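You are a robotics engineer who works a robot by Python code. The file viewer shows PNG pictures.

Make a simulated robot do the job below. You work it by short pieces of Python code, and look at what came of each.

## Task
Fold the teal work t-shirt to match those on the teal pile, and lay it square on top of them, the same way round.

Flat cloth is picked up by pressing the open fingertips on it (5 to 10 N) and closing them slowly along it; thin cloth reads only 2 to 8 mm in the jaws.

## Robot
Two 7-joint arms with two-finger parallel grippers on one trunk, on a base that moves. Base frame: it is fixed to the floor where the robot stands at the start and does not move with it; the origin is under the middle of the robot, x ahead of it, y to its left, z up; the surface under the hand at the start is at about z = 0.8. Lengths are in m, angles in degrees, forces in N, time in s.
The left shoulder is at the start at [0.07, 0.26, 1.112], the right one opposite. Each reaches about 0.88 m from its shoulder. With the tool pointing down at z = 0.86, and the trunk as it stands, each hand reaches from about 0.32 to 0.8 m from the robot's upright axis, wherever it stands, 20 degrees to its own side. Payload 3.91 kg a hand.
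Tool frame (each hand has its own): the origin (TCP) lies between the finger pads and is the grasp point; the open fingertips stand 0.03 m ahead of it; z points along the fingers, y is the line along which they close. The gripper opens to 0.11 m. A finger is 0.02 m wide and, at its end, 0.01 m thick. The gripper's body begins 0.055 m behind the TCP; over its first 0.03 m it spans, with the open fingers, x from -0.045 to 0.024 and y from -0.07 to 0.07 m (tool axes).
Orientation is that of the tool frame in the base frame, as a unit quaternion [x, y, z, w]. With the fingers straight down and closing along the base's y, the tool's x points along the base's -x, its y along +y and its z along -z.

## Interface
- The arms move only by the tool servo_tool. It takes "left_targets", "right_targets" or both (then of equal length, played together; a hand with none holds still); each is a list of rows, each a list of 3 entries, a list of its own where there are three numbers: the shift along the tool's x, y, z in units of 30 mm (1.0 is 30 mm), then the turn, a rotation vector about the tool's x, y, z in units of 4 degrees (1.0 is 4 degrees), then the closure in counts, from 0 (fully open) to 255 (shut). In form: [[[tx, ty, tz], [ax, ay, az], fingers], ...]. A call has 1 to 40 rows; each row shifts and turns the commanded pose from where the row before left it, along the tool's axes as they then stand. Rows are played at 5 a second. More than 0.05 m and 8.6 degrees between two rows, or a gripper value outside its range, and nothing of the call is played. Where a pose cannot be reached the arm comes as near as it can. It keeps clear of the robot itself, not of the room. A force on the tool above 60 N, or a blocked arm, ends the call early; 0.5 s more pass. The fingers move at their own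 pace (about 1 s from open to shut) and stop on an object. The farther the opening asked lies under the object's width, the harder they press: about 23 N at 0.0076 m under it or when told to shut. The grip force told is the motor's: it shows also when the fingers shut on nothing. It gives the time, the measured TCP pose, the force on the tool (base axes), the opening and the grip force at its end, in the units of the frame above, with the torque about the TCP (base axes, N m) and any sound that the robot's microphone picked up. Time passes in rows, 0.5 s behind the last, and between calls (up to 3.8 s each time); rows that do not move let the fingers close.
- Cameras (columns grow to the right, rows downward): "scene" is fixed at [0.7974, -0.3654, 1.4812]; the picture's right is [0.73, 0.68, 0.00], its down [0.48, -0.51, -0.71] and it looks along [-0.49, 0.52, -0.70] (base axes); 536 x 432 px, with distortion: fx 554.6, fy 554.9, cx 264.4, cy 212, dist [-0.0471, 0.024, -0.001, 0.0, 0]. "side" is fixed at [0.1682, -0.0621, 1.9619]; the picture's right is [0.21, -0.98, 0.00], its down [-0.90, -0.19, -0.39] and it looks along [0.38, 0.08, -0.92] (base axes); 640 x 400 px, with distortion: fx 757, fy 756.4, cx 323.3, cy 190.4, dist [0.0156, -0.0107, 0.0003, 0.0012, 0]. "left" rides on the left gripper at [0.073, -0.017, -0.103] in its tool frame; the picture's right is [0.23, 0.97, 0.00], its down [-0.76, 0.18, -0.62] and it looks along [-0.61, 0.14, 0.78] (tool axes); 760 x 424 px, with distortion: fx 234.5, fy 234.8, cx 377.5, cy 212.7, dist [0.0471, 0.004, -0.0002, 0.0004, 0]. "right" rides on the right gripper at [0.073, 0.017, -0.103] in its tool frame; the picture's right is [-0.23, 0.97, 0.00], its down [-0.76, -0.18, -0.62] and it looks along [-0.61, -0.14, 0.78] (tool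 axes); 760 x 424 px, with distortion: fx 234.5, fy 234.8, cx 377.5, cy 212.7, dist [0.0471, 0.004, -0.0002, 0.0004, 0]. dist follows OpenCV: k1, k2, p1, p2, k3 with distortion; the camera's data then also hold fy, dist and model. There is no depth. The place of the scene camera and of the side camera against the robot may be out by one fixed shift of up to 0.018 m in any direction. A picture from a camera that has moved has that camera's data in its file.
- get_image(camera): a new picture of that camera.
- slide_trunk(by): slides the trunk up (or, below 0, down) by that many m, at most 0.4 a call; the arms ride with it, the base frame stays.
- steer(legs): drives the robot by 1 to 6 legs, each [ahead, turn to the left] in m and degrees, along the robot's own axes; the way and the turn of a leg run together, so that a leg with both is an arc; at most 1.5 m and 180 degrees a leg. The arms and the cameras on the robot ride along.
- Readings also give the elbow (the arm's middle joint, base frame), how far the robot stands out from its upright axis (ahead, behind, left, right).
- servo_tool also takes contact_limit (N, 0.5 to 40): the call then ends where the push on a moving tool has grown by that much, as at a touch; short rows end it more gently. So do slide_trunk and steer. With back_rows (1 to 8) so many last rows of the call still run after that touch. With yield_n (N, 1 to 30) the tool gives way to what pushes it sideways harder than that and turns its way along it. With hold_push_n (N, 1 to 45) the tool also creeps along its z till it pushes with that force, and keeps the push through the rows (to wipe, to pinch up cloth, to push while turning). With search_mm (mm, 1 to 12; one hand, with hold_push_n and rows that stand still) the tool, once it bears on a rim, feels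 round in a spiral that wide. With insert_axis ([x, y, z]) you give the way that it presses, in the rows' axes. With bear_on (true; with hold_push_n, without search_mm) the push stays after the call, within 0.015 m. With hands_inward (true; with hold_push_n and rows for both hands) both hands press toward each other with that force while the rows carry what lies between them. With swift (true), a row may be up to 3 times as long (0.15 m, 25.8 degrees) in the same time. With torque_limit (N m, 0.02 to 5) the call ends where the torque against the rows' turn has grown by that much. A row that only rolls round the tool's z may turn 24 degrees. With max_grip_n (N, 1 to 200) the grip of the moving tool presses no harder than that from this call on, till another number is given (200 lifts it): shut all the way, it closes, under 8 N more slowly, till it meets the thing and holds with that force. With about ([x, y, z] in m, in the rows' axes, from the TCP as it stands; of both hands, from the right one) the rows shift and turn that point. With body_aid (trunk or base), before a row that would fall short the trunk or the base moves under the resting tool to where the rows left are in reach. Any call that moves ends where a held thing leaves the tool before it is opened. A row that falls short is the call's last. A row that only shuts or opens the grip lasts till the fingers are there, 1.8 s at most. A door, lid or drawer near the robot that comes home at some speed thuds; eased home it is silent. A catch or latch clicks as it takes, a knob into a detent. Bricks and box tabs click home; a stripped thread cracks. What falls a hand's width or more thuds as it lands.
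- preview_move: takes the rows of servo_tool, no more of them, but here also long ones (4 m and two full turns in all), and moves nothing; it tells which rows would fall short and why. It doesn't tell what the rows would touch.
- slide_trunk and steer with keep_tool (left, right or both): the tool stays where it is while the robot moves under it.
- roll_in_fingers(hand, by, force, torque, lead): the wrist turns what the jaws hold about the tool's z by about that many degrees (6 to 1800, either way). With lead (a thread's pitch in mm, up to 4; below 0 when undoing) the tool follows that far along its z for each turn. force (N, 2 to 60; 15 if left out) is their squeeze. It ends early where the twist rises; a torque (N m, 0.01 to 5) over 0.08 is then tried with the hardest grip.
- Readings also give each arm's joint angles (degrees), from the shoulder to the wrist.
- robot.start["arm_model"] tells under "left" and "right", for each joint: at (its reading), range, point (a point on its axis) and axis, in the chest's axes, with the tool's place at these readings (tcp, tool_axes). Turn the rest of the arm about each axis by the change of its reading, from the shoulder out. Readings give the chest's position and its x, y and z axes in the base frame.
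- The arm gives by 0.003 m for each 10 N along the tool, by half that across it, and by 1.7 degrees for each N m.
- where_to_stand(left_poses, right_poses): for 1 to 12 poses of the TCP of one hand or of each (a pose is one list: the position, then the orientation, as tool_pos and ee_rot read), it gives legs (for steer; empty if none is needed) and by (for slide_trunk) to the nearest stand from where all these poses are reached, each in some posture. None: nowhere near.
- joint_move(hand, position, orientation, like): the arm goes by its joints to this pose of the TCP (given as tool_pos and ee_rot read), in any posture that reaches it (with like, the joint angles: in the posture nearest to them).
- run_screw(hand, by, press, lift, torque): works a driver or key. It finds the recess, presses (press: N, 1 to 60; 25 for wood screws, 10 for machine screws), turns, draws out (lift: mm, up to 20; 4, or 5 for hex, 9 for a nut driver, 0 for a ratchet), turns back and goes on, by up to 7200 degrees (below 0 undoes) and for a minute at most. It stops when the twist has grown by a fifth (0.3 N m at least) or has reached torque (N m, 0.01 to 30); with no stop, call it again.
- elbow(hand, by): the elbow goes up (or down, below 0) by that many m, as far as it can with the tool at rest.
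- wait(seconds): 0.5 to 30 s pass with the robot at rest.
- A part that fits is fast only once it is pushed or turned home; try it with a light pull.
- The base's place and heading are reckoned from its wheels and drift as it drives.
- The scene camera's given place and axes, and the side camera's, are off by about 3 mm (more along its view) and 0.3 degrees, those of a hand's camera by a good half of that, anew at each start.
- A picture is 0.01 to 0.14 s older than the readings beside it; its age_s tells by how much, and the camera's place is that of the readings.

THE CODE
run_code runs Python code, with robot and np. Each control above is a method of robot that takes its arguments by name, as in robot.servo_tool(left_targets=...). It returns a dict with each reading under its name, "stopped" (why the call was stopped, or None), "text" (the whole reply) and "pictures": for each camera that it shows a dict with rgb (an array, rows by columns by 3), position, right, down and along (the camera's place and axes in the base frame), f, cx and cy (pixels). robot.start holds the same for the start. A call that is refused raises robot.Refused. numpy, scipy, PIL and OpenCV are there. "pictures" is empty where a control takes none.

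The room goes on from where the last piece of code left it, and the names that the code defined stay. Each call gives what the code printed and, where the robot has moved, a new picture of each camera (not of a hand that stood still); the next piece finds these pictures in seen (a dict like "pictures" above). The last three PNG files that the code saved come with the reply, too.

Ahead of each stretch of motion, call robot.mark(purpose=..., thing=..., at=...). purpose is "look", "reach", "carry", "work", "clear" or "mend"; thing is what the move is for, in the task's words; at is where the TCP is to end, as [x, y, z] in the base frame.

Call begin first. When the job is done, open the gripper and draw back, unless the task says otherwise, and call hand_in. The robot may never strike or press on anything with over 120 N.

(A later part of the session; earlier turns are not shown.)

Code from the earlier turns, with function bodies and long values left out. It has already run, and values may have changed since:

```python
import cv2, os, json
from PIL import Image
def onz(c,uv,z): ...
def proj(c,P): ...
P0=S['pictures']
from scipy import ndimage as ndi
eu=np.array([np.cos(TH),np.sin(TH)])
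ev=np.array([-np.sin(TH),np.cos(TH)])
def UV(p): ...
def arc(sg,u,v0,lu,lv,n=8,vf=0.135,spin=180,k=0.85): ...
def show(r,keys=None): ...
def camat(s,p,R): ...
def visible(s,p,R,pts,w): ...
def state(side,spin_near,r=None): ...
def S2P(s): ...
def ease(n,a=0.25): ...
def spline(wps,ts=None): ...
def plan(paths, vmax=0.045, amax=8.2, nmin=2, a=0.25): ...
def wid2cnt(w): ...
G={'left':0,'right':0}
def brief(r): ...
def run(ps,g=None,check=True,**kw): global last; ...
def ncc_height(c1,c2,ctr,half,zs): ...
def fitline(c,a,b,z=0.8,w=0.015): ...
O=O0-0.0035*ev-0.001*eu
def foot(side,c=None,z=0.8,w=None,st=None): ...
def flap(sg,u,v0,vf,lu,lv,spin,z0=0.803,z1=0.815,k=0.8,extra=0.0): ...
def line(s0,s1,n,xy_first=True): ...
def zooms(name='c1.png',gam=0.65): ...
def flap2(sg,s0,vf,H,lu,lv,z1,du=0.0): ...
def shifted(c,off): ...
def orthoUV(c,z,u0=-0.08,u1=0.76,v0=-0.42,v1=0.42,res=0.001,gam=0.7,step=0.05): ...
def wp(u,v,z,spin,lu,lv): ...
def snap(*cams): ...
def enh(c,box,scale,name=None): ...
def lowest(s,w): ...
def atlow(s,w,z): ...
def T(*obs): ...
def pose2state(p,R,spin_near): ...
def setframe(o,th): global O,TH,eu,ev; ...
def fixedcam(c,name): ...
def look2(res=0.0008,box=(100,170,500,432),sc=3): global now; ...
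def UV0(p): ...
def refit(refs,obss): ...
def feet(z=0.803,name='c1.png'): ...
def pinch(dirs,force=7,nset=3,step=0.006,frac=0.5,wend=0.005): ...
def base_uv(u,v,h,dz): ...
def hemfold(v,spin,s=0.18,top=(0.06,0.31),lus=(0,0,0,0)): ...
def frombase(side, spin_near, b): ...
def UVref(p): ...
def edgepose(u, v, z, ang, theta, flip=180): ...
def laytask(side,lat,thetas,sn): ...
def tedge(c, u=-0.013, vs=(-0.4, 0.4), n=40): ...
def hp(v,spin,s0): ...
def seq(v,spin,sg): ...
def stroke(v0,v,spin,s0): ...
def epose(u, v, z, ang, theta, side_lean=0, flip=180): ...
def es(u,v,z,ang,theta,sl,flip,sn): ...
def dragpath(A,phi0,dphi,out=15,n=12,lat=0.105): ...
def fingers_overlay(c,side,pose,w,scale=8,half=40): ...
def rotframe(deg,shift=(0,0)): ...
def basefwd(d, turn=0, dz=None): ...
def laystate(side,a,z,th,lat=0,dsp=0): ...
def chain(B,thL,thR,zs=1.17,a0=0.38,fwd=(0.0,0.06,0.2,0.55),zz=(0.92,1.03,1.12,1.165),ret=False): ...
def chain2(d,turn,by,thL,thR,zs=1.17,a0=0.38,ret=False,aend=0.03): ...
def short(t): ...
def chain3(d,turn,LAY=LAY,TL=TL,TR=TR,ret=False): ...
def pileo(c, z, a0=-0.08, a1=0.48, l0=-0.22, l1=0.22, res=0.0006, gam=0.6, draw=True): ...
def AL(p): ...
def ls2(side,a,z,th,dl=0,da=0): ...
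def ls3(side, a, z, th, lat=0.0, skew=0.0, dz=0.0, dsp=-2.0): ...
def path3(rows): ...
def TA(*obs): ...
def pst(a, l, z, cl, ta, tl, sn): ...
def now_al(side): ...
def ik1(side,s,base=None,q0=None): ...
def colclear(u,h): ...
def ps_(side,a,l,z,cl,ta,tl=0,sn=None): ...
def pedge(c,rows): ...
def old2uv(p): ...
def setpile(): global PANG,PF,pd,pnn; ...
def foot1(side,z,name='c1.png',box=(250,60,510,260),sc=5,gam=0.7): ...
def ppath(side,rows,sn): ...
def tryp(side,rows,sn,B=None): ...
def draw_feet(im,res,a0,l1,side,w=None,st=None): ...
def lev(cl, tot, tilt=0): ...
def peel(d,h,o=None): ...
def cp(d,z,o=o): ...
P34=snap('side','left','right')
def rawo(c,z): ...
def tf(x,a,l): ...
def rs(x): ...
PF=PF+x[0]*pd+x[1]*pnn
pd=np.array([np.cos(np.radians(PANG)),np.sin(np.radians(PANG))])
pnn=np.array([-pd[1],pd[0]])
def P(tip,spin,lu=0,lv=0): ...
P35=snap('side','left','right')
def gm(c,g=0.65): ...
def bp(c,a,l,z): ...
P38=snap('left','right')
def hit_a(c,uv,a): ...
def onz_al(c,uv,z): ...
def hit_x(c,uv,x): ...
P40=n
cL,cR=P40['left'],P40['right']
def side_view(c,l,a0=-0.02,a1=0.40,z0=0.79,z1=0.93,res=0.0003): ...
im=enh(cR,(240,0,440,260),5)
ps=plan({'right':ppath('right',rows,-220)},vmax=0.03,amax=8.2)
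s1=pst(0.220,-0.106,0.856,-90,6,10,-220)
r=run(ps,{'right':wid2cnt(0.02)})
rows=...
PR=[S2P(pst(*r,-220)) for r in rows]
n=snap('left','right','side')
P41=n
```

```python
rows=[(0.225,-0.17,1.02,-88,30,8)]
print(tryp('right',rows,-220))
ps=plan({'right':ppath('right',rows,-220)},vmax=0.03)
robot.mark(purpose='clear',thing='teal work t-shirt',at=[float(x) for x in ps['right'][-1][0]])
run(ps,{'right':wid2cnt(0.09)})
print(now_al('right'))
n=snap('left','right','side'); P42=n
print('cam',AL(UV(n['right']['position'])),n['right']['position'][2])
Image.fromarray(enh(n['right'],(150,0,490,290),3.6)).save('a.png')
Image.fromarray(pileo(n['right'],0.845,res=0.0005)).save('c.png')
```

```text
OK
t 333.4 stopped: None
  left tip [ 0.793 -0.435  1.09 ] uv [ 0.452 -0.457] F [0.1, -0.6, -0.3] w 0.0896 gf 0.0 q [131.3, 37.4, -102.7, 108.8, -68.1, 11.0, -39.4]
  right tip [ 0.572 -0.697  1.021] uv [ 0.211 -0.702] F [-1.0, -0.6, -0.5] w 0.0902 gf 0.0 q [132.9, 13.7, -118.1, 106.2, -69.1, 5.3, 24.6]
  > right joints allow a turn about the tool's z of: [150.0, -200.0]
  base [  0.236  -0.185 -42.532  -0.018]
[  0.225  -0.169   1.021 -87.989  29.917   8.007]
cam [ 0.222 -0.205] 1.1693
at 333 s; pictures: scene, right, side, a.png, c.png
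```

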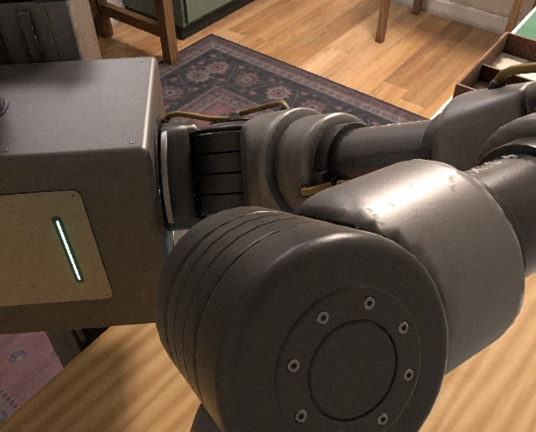

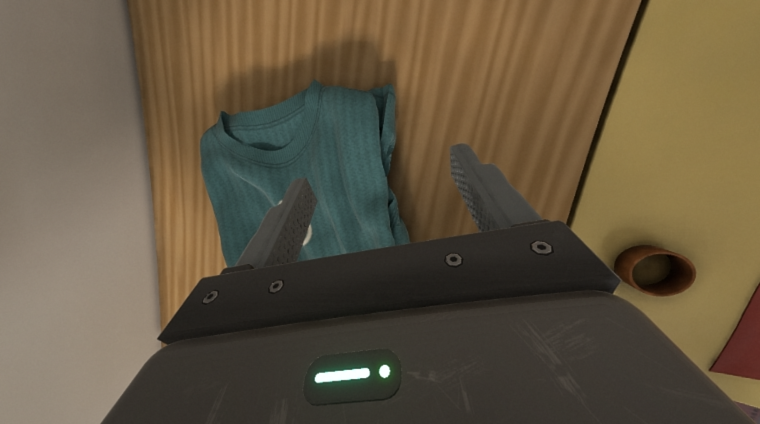

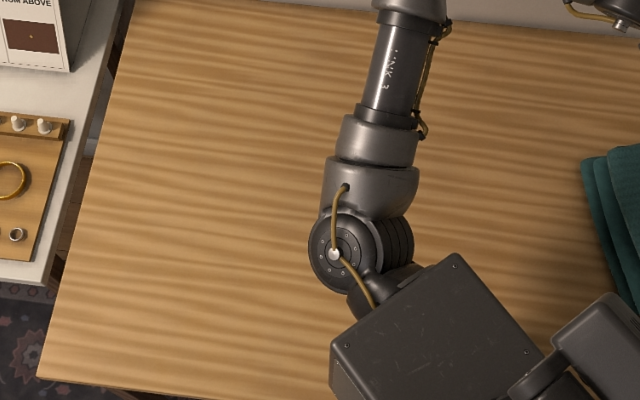

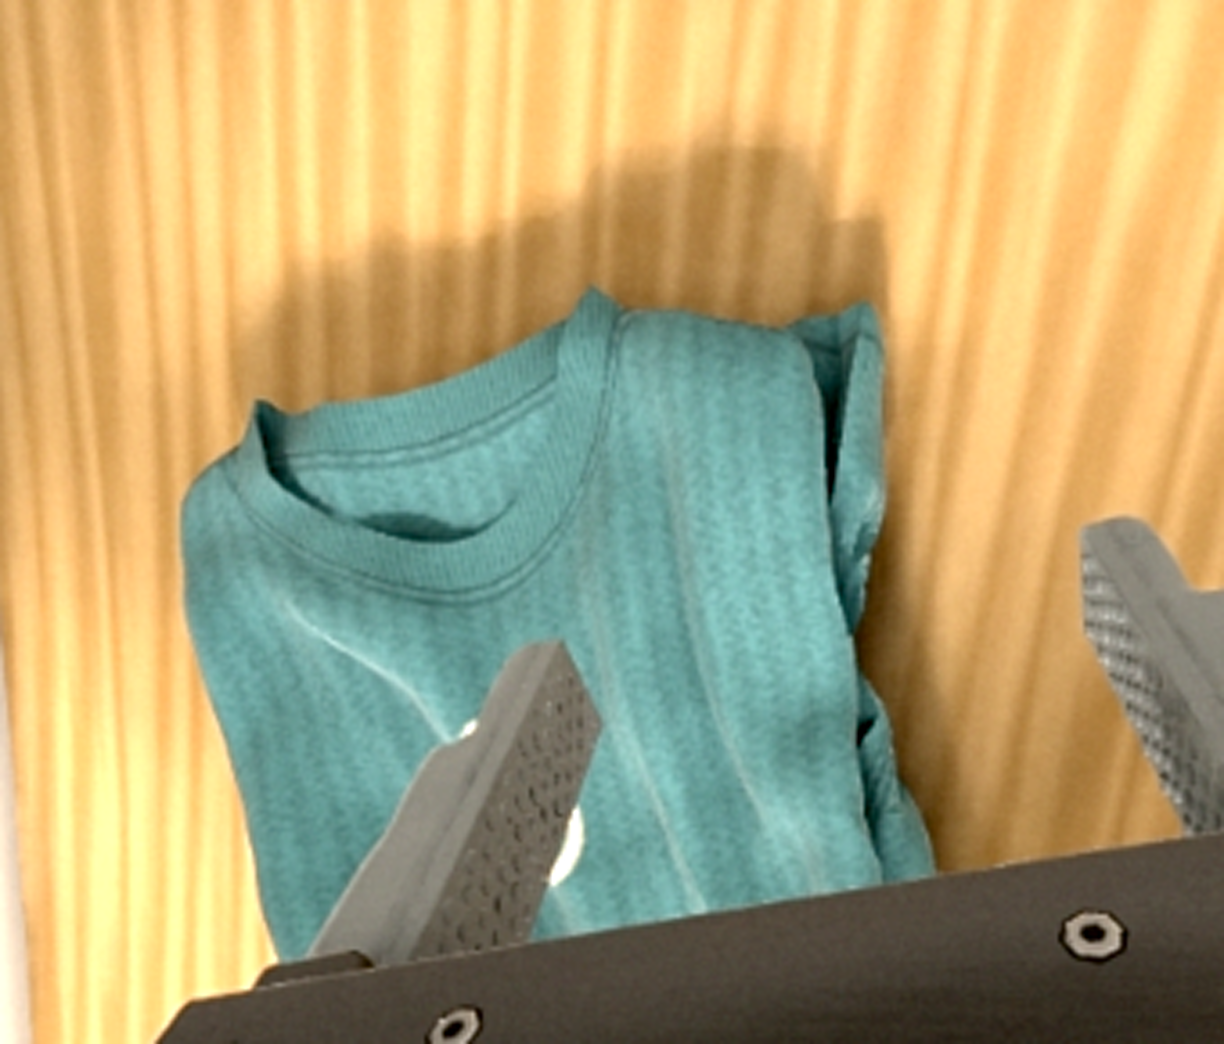

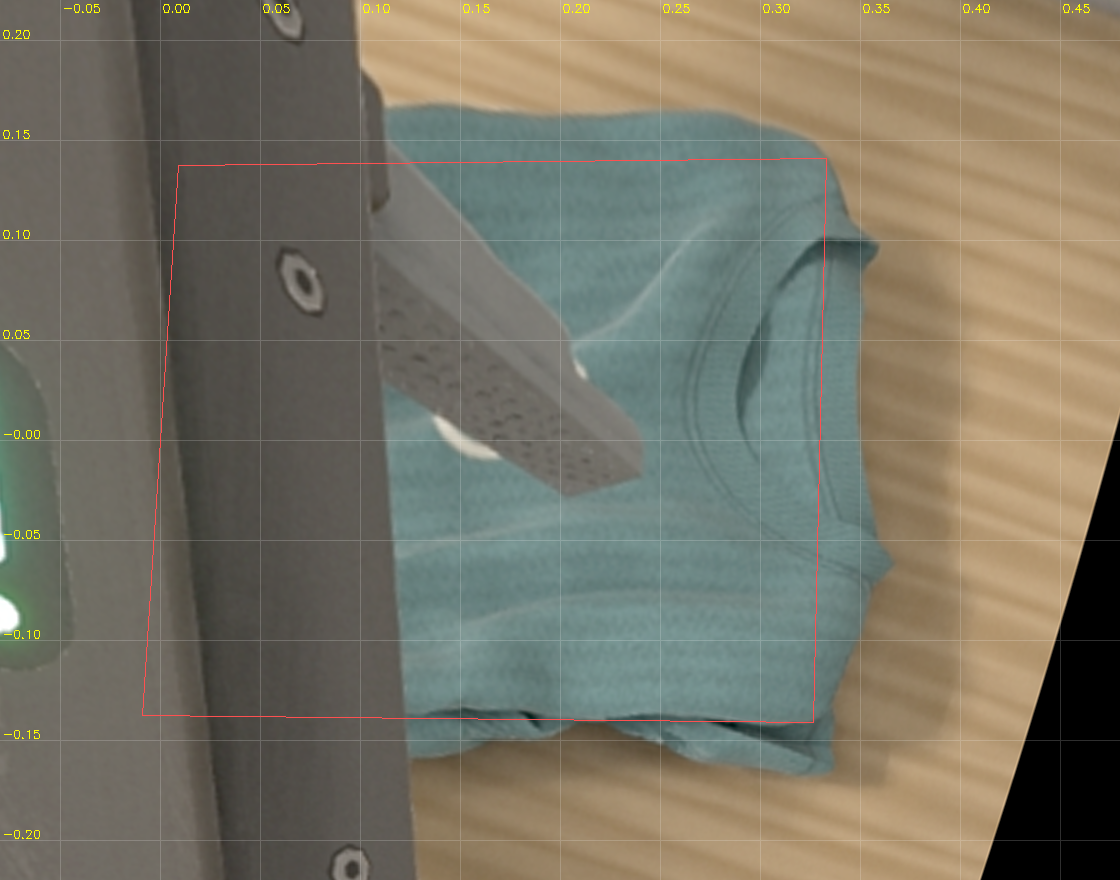

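```python
def pts3(aa,ll,zz):
    q=PF+aa[...,None]*pd+ll[...,None]*pnn
    return np.concatenate([O+q[...,:1]*eu+q[...,1:]*ev,zz[...,None]],-1)
aa,ll,zz=np.meshgrid(np.arange(0.03,0.34,0.02),np.arange(-0.14,0.15,0.02),np.arange(0.84,0.93,0.002),indexing='ij')
X=pts3(aa,ll,zz).reshape(-1,3); inside=np.ones(len(X),bool)
for c in (P38['right'],P40['right'],P41['right'],P42['right']):
    im=ndi.gaussian_filter(c['rgb'].astype(float),(0.7,0.7,0)); bg=(im[...,0]>im[...,1]+4)&(im.mean(2)>105)
    uv=proj(c,X); ok=(uv[:,0]>0)&(uv[:,0]<759)&(uv[:,1]>0)&(uv[:,1]<423)&((X-c['position'])@np.array(c['along'])>0.02)
    ui=np.clip(np.round(uv).astype(int),0,[759,423]); inside&=~(ok&bg[ui[:,1],ui[:,0]])
ins=inside.reshape(aa.shape); H=0.84+0.002*np.cumprod(ins,2).sum(2)
np.set_printoptions(linewidth=200)
print('a   ',np.round(aa[:,0,0]*100).astype(int))
for j in range(H.shape[1]-1,6,-1): print('%.2f'%ll[0,j,0],np.round((H[:,j]-0.838)*1000).astype(int))
Image.fromarray(np.vstack([side_view(P38['right'],0.12,z0=0.83,z1=0.92),side_view(P40['right'],0.12,z0=0.83,z1=0.92),side_view(P41['right'],0.12,z0=0.83,z1=0.92)])).save('a.png')
Image.fromarray(enh(P34['left'],(320,0,460,120),8)).save('b.png')
```

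```text
a    [ 3  5  7  9 11 13 15 17 19 21 23 25 27 29 31 33]
0.14 [38 38 38 32 36 32  2  2 32 28 30 34 30 30 24 20]
0.12 [36 40 40 42 46 50  2  2  2 42 40 42 40 32 26 22]
0.10 [32 42 42 44 48 52 54  2  2 44 42 44 42 36 28 26]
0.08 [28 40 46 46 48 54 56  8  4 46 46 46 44 38 32 28]
0.06 [28 36 46 48 50 54 58 14  8 50 48 48 48 42 34 32]
0.04 [90 32 44 50 50 54 60 60  2 54 50 50 50 44 38 34]
0.02 [94 42 40 50 52 54 60 62  8 14 52 54 52 46 40 36]
0.00 [94 94 38 48 56 56  2 64 30 22 56 56 56 48 42 52]
at 333 s; pictures: a.png, b.png
```

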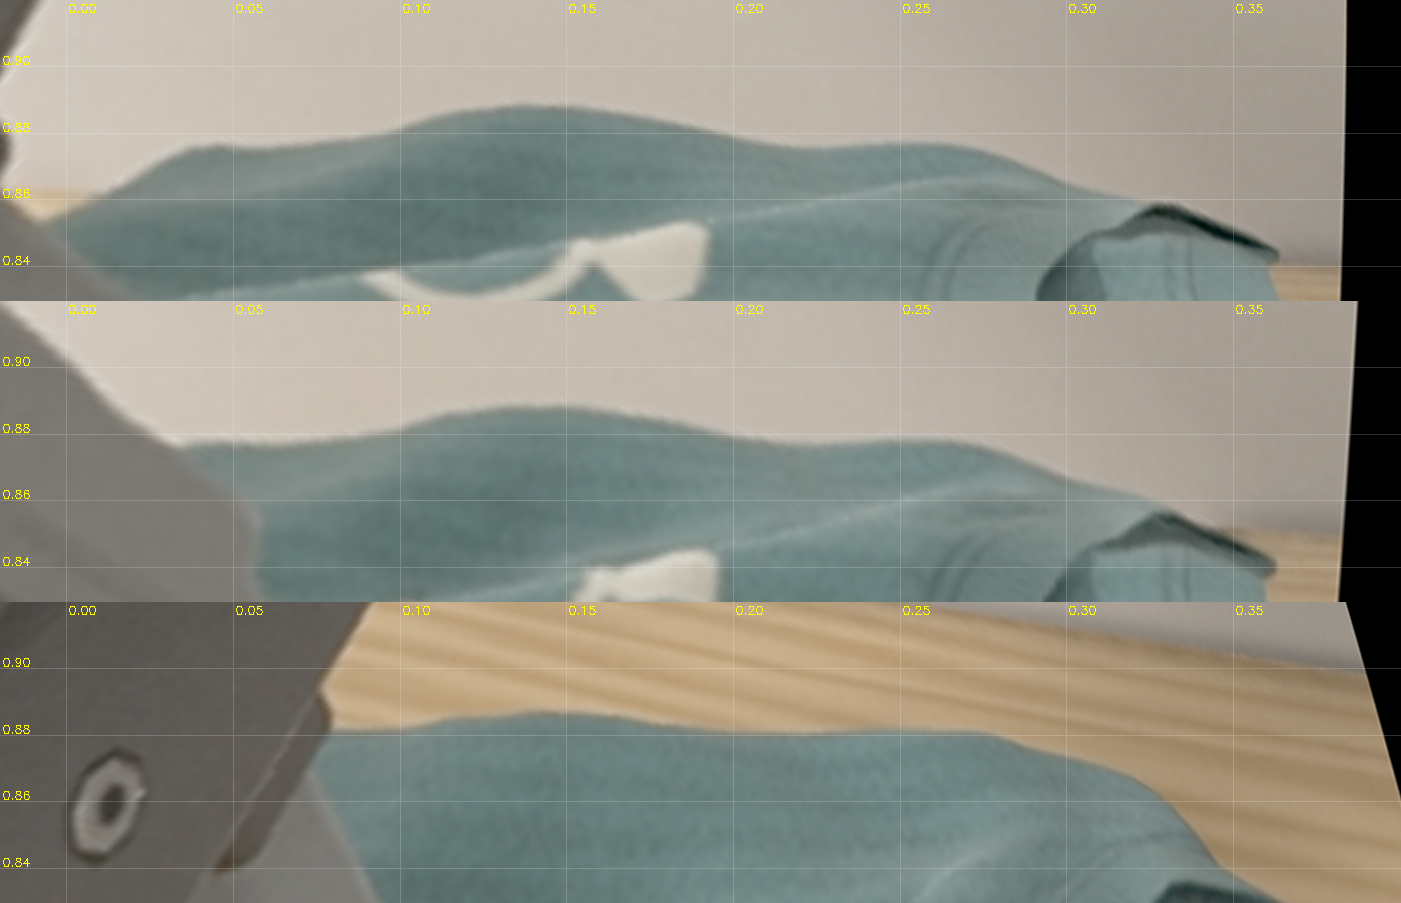

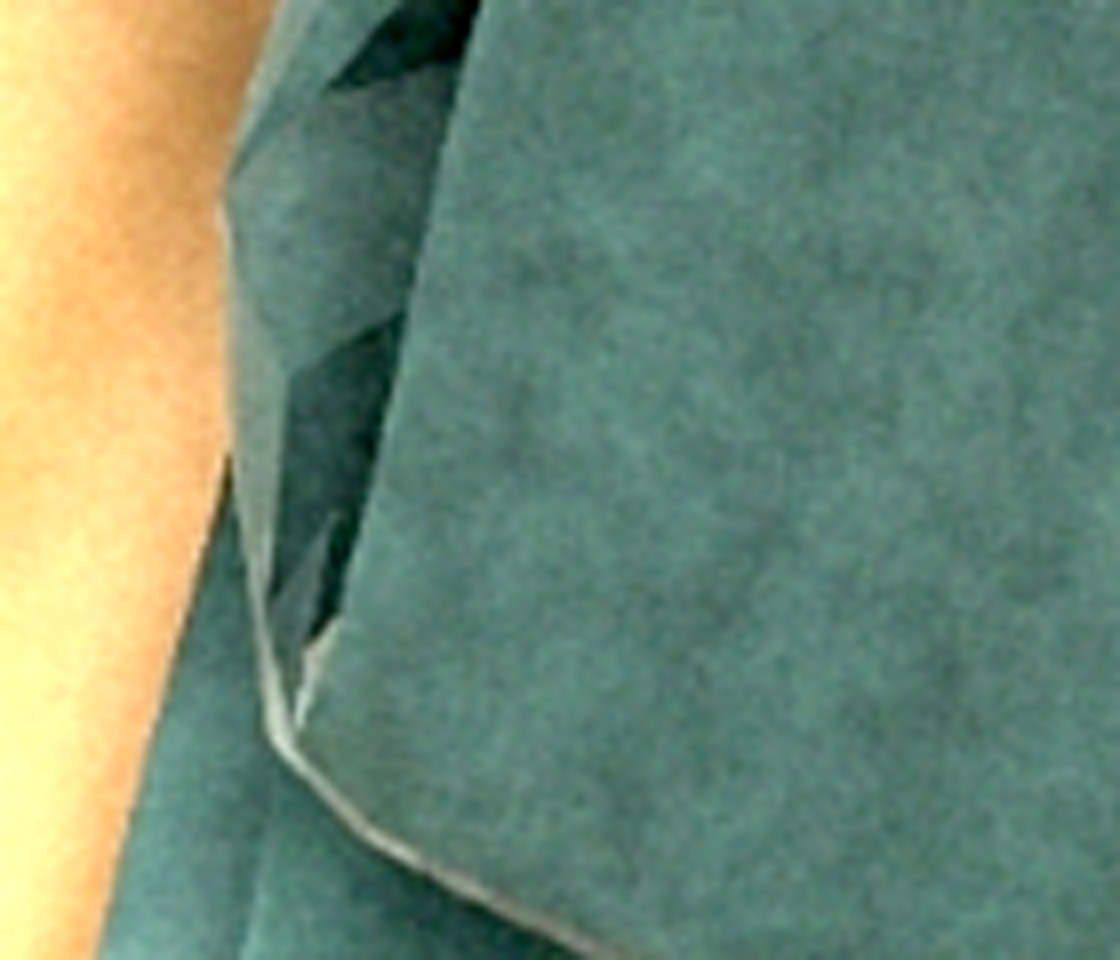

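```python
rows=[(0.125,0.103,0.96,-90,20,0),(0.142,0.096,0.897,-90,12,0)]
print(tryp('left',rows+[(0.142,0.096,0.852,-90,12,0)],110))
ps=plan({'left':ppath('left',rows,110)},vmax=0.035); n_=len(ps['left']); print(n_)
s1=pst(0.142,0.095,0.853,-90,12,0,110)
robot.mark(purpose='work',thing='teal work t-shirt (smooth the far edge)',at=[float(x) for x in S2P(s1)[0]])
r=run(ps,{'left':list(np.linspace(G['left'],wid2cnt(0.028),n_-2))+[wid2cnt(0.028)]*2})
if r:
    r=run({'left':line(state('left',110),s1,7)},contact_limit=3)
    print(now_al('left'))
    n=snap('left','right'); Image.fromarray(enh(n['left'],(200,0,620,280),3)).save('a.png')
    q=now_al('left')
    rows=[(q[0],q[1],q[2]+0.03,-90,12,0),(0.125,0.11,0.96,-90,20,0),(0.075,0.135,1.10,-90,33,0)]
    ps=plan({'left':ppath('left',rows,110)},vmax=0.035); n_=len(ps['left'])
    robot.mark(purpose='clear',thing='teal work t-shirt',at=[float(x) for x in ps['left'][-1][0]])
    run(ps,{'left':[G['left']]*3+list(np.linspace(G['left'],0,n_-3))})
    print(now_al('left'))
    n=snap('left','right','side'); P43=n
    Image.fromarray(pileo(n['left'],0.855,res=0.0005)).save('b.png')
    Image.fromarray(np.vstack([side_view(P42['right'],0.125,z0=0.83,z1=0.92),side_view(n['right'],0.125,z0=0.83,z1=0.92)])).save('c.png')
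```

```text
OK
8
t 335.5 stopped: None
  left tip [ 0.789 -0.525  0.897] uv [ 0.441 -0.547] F [0.0, -0.4, -0.1] w 0.0283 gf 0.0 q [111.2, 14.5, -113.1, 81.0, -66.0, 15.1, -48.3]
  right tip [ 0.572 -0.697  1.021] uv [ 0.211 -0.702] F [-0.8, -0.5, -0.6] w 0.0902 gf 0.0 q [132.9, 13.7, -118.1, 106.2, -69.1, 5.3, 24.6]
  > left joints allow a turn about the tool's z of: [140.0, -220.0]
  base [  0.236  -0.185 -42.532  -0.018]
t 337.7 stopped: None
  left tip [ 0.789 -0.524  0.854] uv [ 0.441 -0.546] F [0.1, -0.2, 1.4] w 0.0283 gf 0.1 q [107.5, 14.5, -115.4, 81.8, -62.1, 11.6, -47.3]
  right tip [ 0.572 -0.697  1.021] uv [ 0.211 -0.702] F [-0.9, -0.5, -0.7] w 0.0902 gf 0.0 q [132.8, 13.7, -118.2, 106.3, -69.1, 5.2, 24.7]
  > left joints allow a turn about the tool's z of: [140.0, -230.0]
  base [  0.236  -0.185 -42.532  -0.018]
[  0.142   0.095   0.854 -90.295  12.136  -0.055]
t 340.3 stopped: None
  left tip [ 0.802 -0.448  1.1  ] uv [ 0.459 -0.471] F [-0.1, -0.9, -0.4] w 0.1099 gf 0.1 q [131.4, 35.4, -103.3, 104.3, -68.0, 12.0, -41.9]
  right tip [ 0.572 -0.697  1.021] uv [ 0.211 -0.702] F [-0.5, -0.9, -0.6] w 0.0902 gf 0.1 q [132.9, 13.7, -118.1, 106.2, -69.1, 5.3, 24.6]
  > left joints allow a turn about the tool's z of: [130.0, -210.0]
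  base [  0.236  -0.185 -42.532  -0.018]
[  0.075   0.135   1.1   -89.75   33.047   0.229]
at 340 s; pictures: scene, left, side, a.png, b.png, c.png
```

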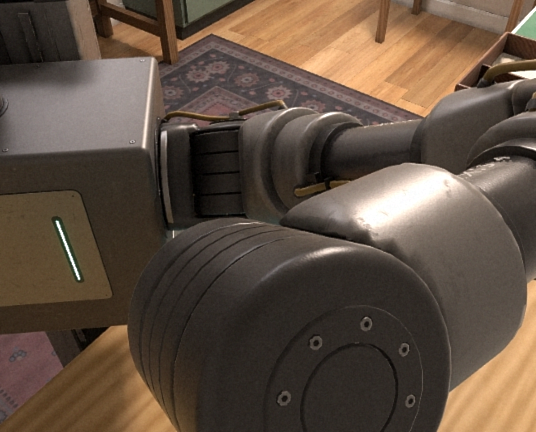

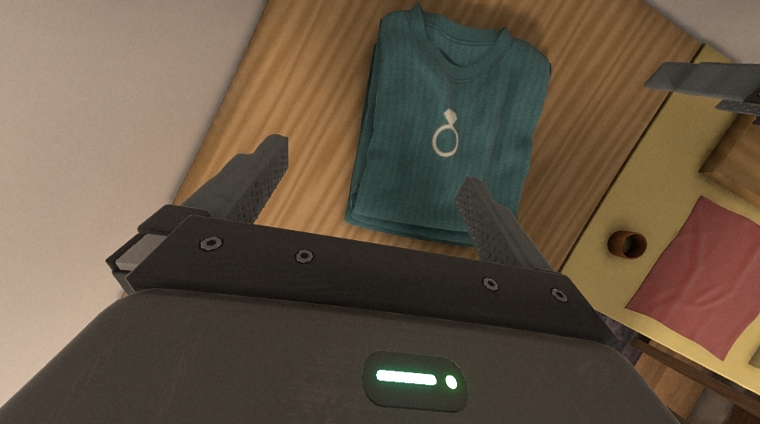

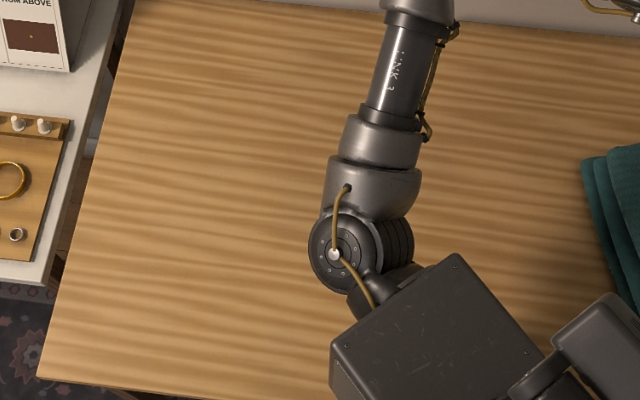

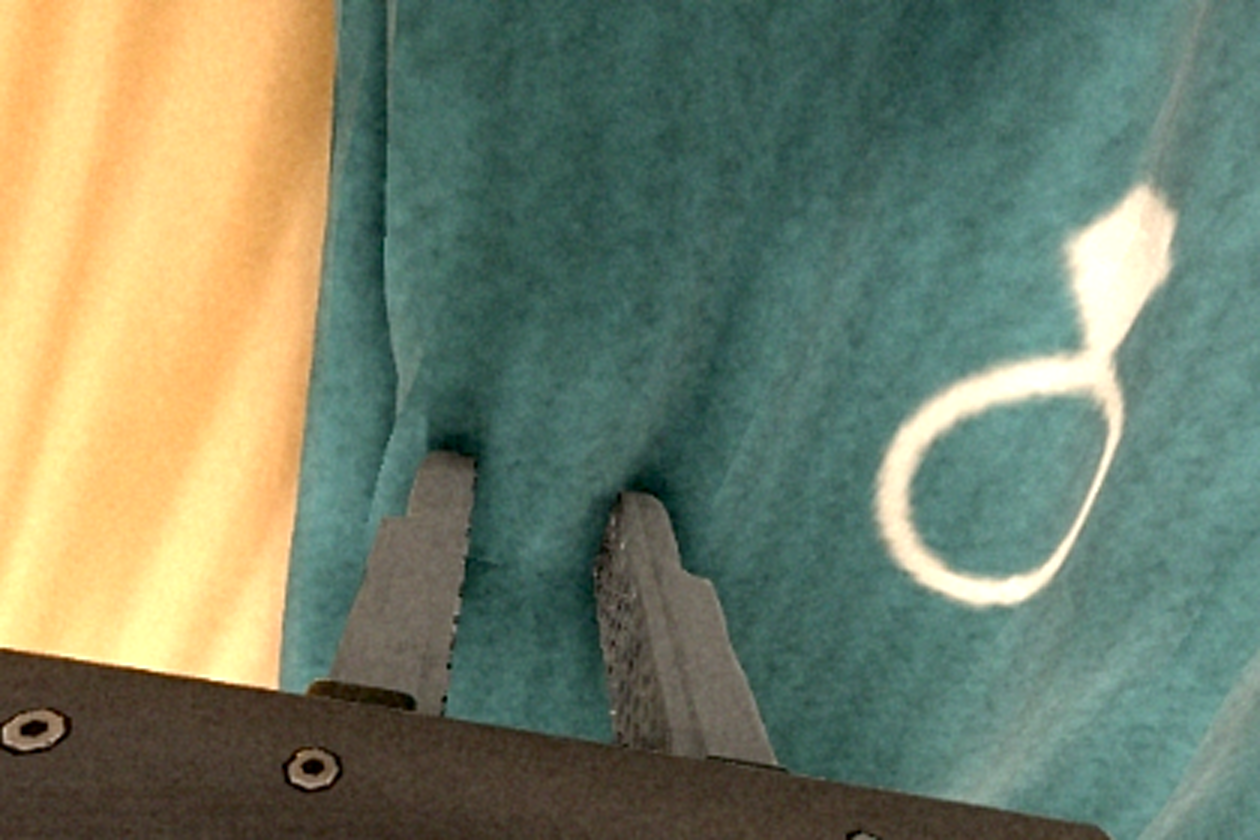

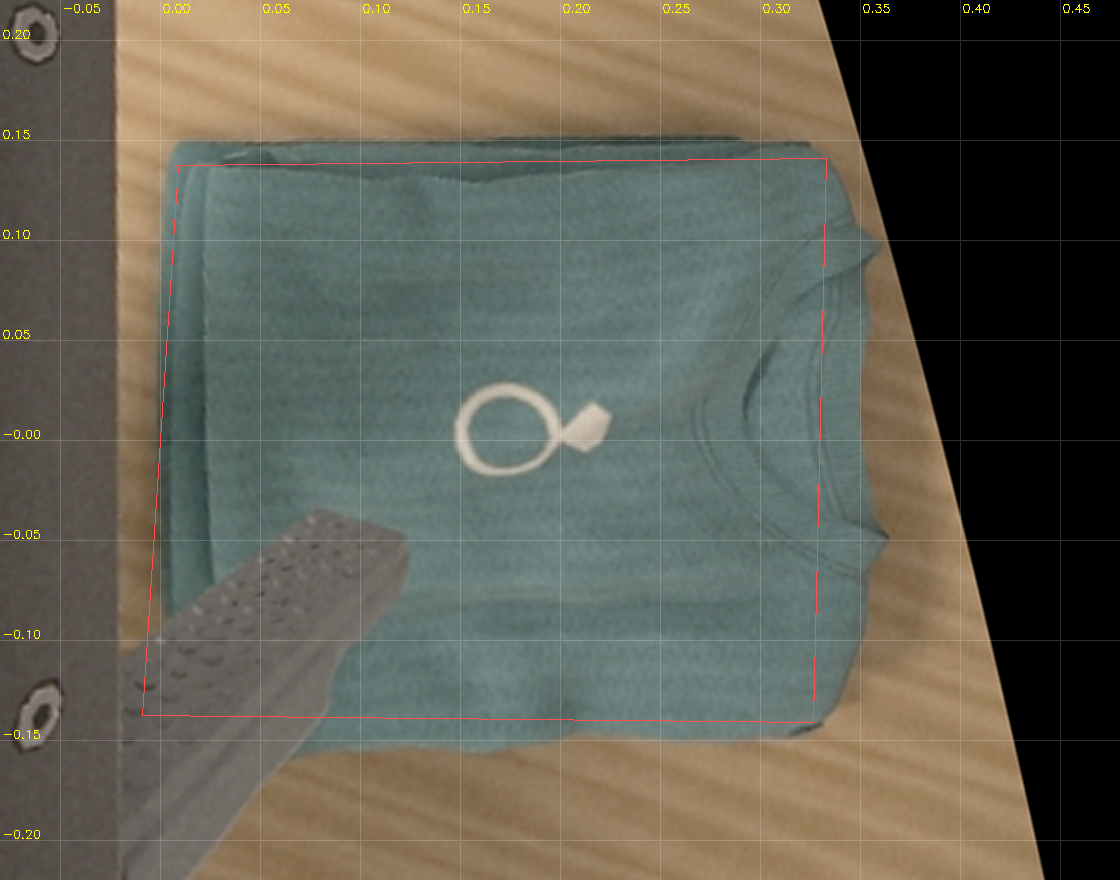

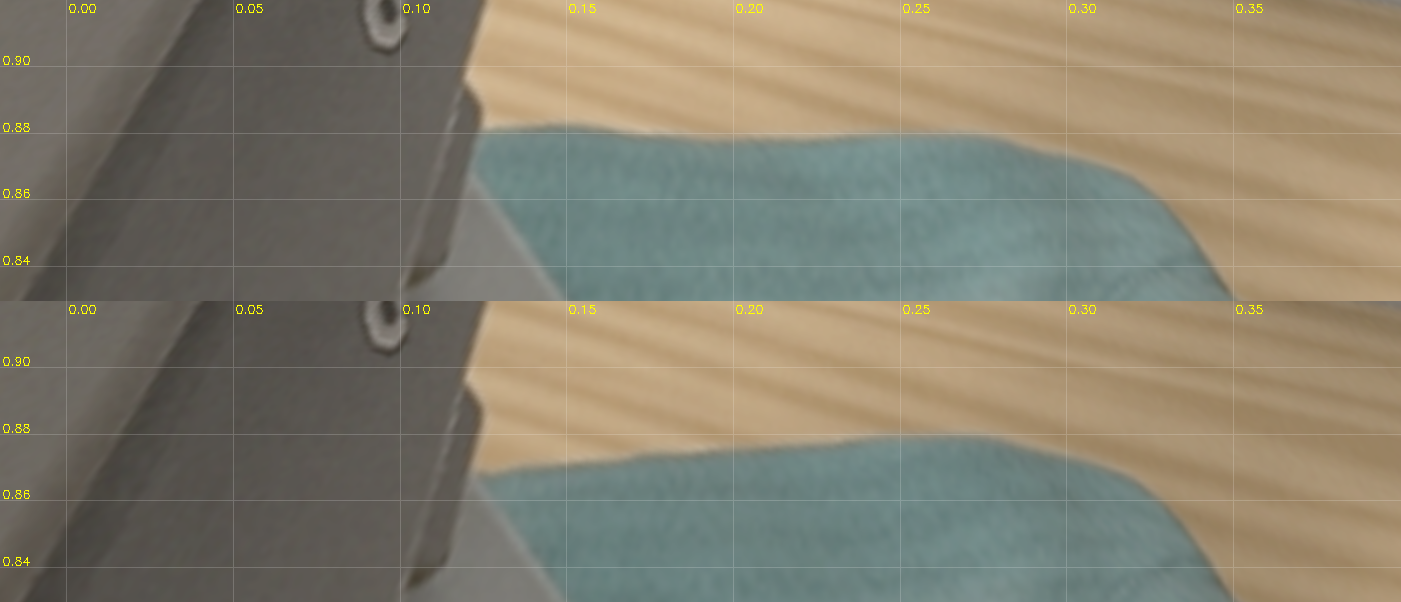

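```python
F=snap('left','right','side','scene')
Image.fromarray(np.hstack([enh(c,(190,60,430,270),3) for c in (P42['right'],F['right'])])).save('a.png')
print('change in the right picture over 7 s',np.abs(ndi.gaussian_filter(P42['right']['rgb'][80:240,360:415].mean(2),1)-ndi.gaussian_filter(F['right']['rgb'][80:240,360:415].mean(2),1)).max())
Image.fromarray(np.vstack([np.hstack([P0['side']['rgb'],F['side']['rgb']]),np.hstack([cv2.resize(enh(c,(560,120,640,220),4),(640,400)) for c in (P0['side'],F['side'])])])).save('b.png')
Image.fromarray(enh(F['left'],(320,0,760,370),3)).save('c.png')
print('cup',[AL(UV(onz(c,px,0.83))).round(3) for c,px in ((P35['left'],(630,237)),(F['left'],(627,244)))])
```

```text
change in the right picture over 7 s 17.983857169315968
cup [array([ 0.057, -0.415]), array([ 0.059, -0.417])]
at 340 s; pictures: a.png, b.png, c.png
```

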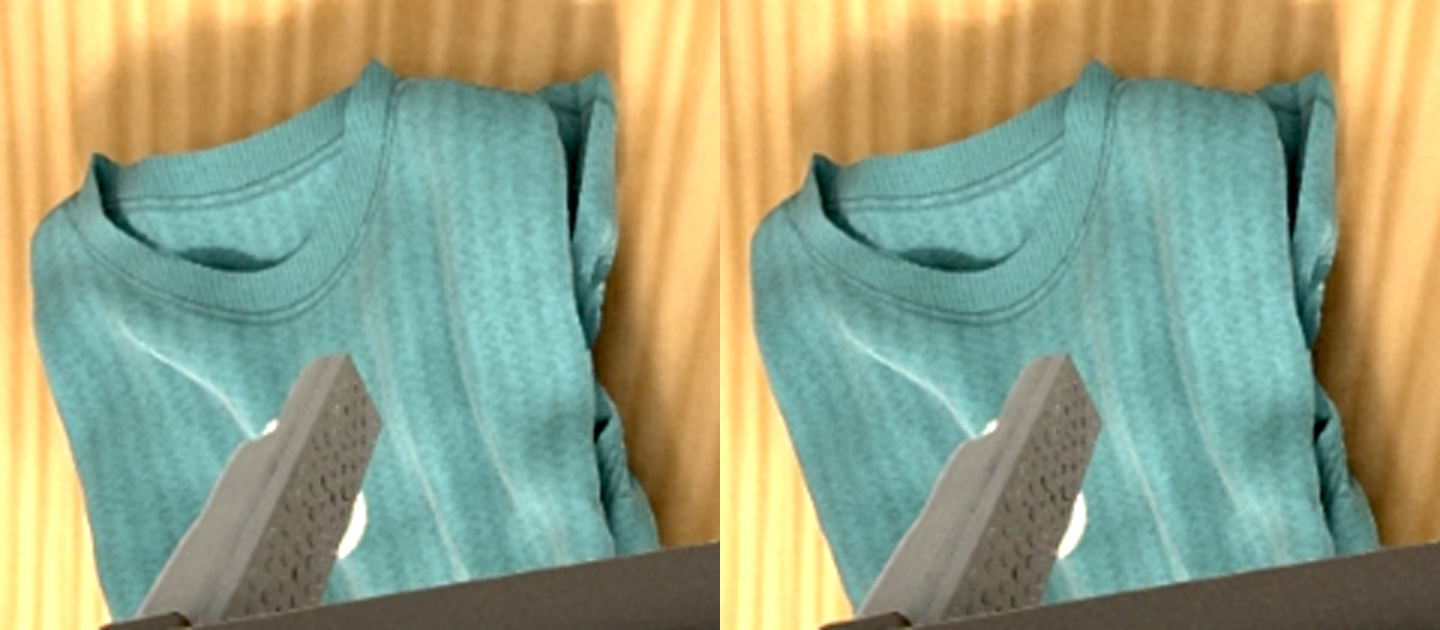

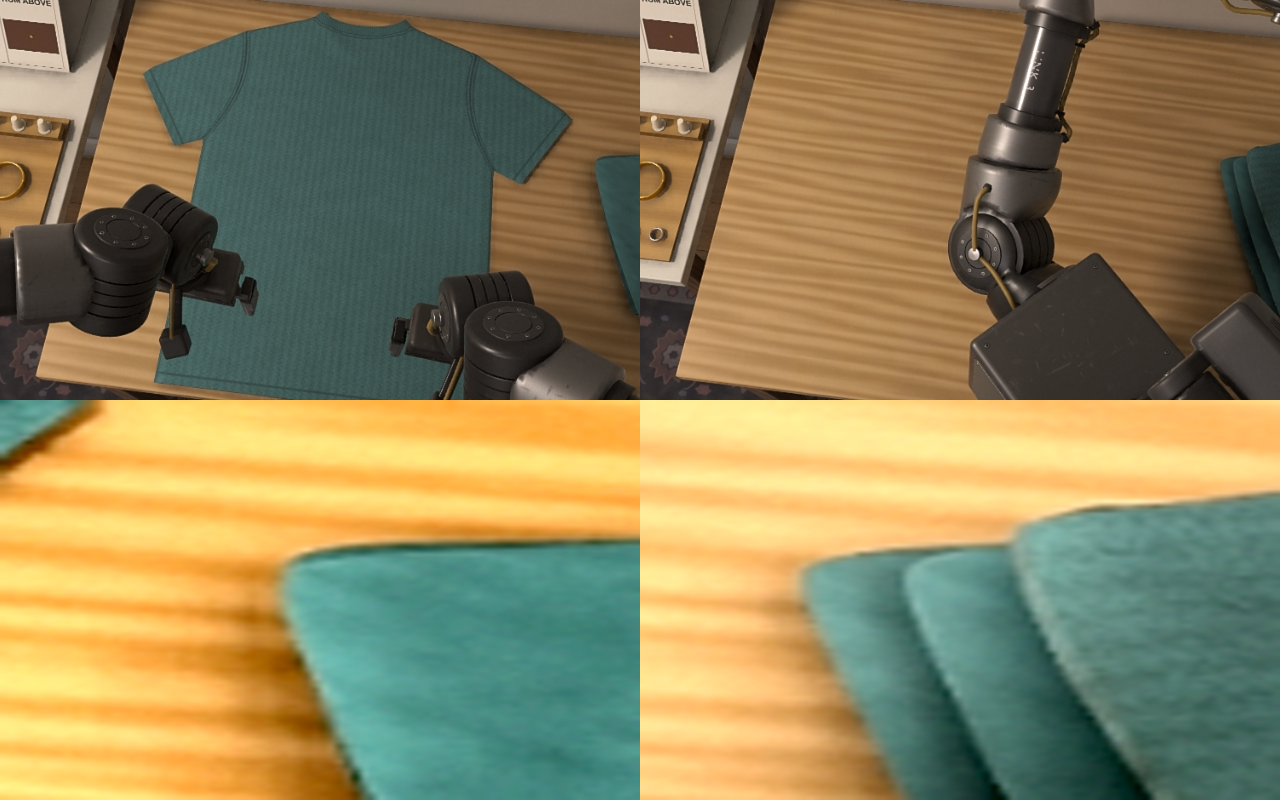

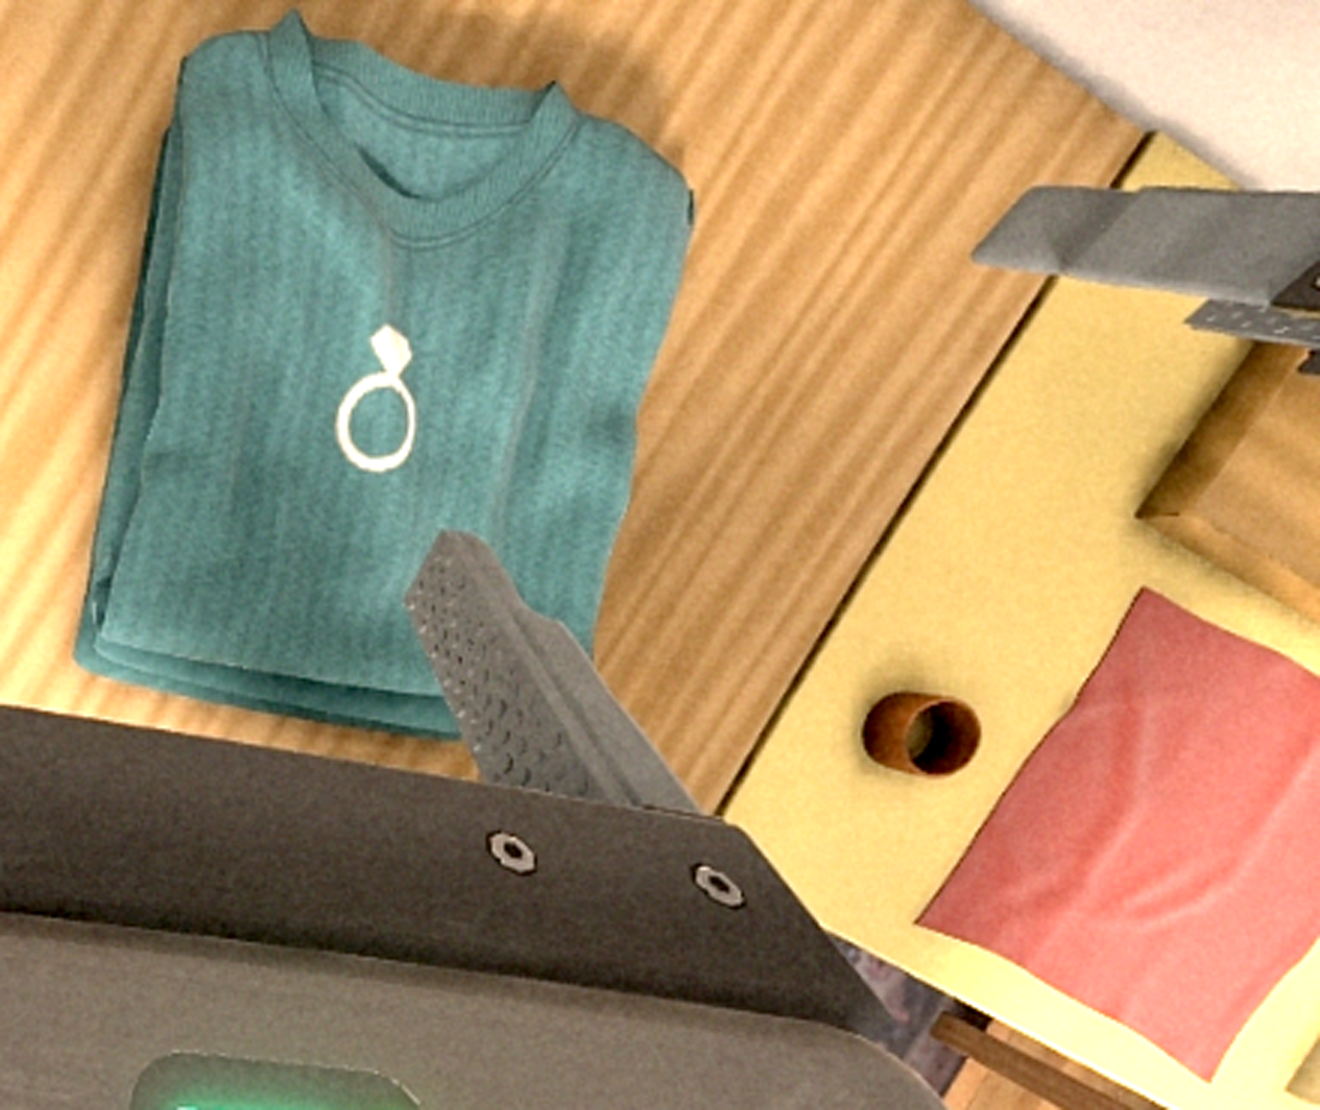

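Request:
hand_in()

```text
Handed in.
```

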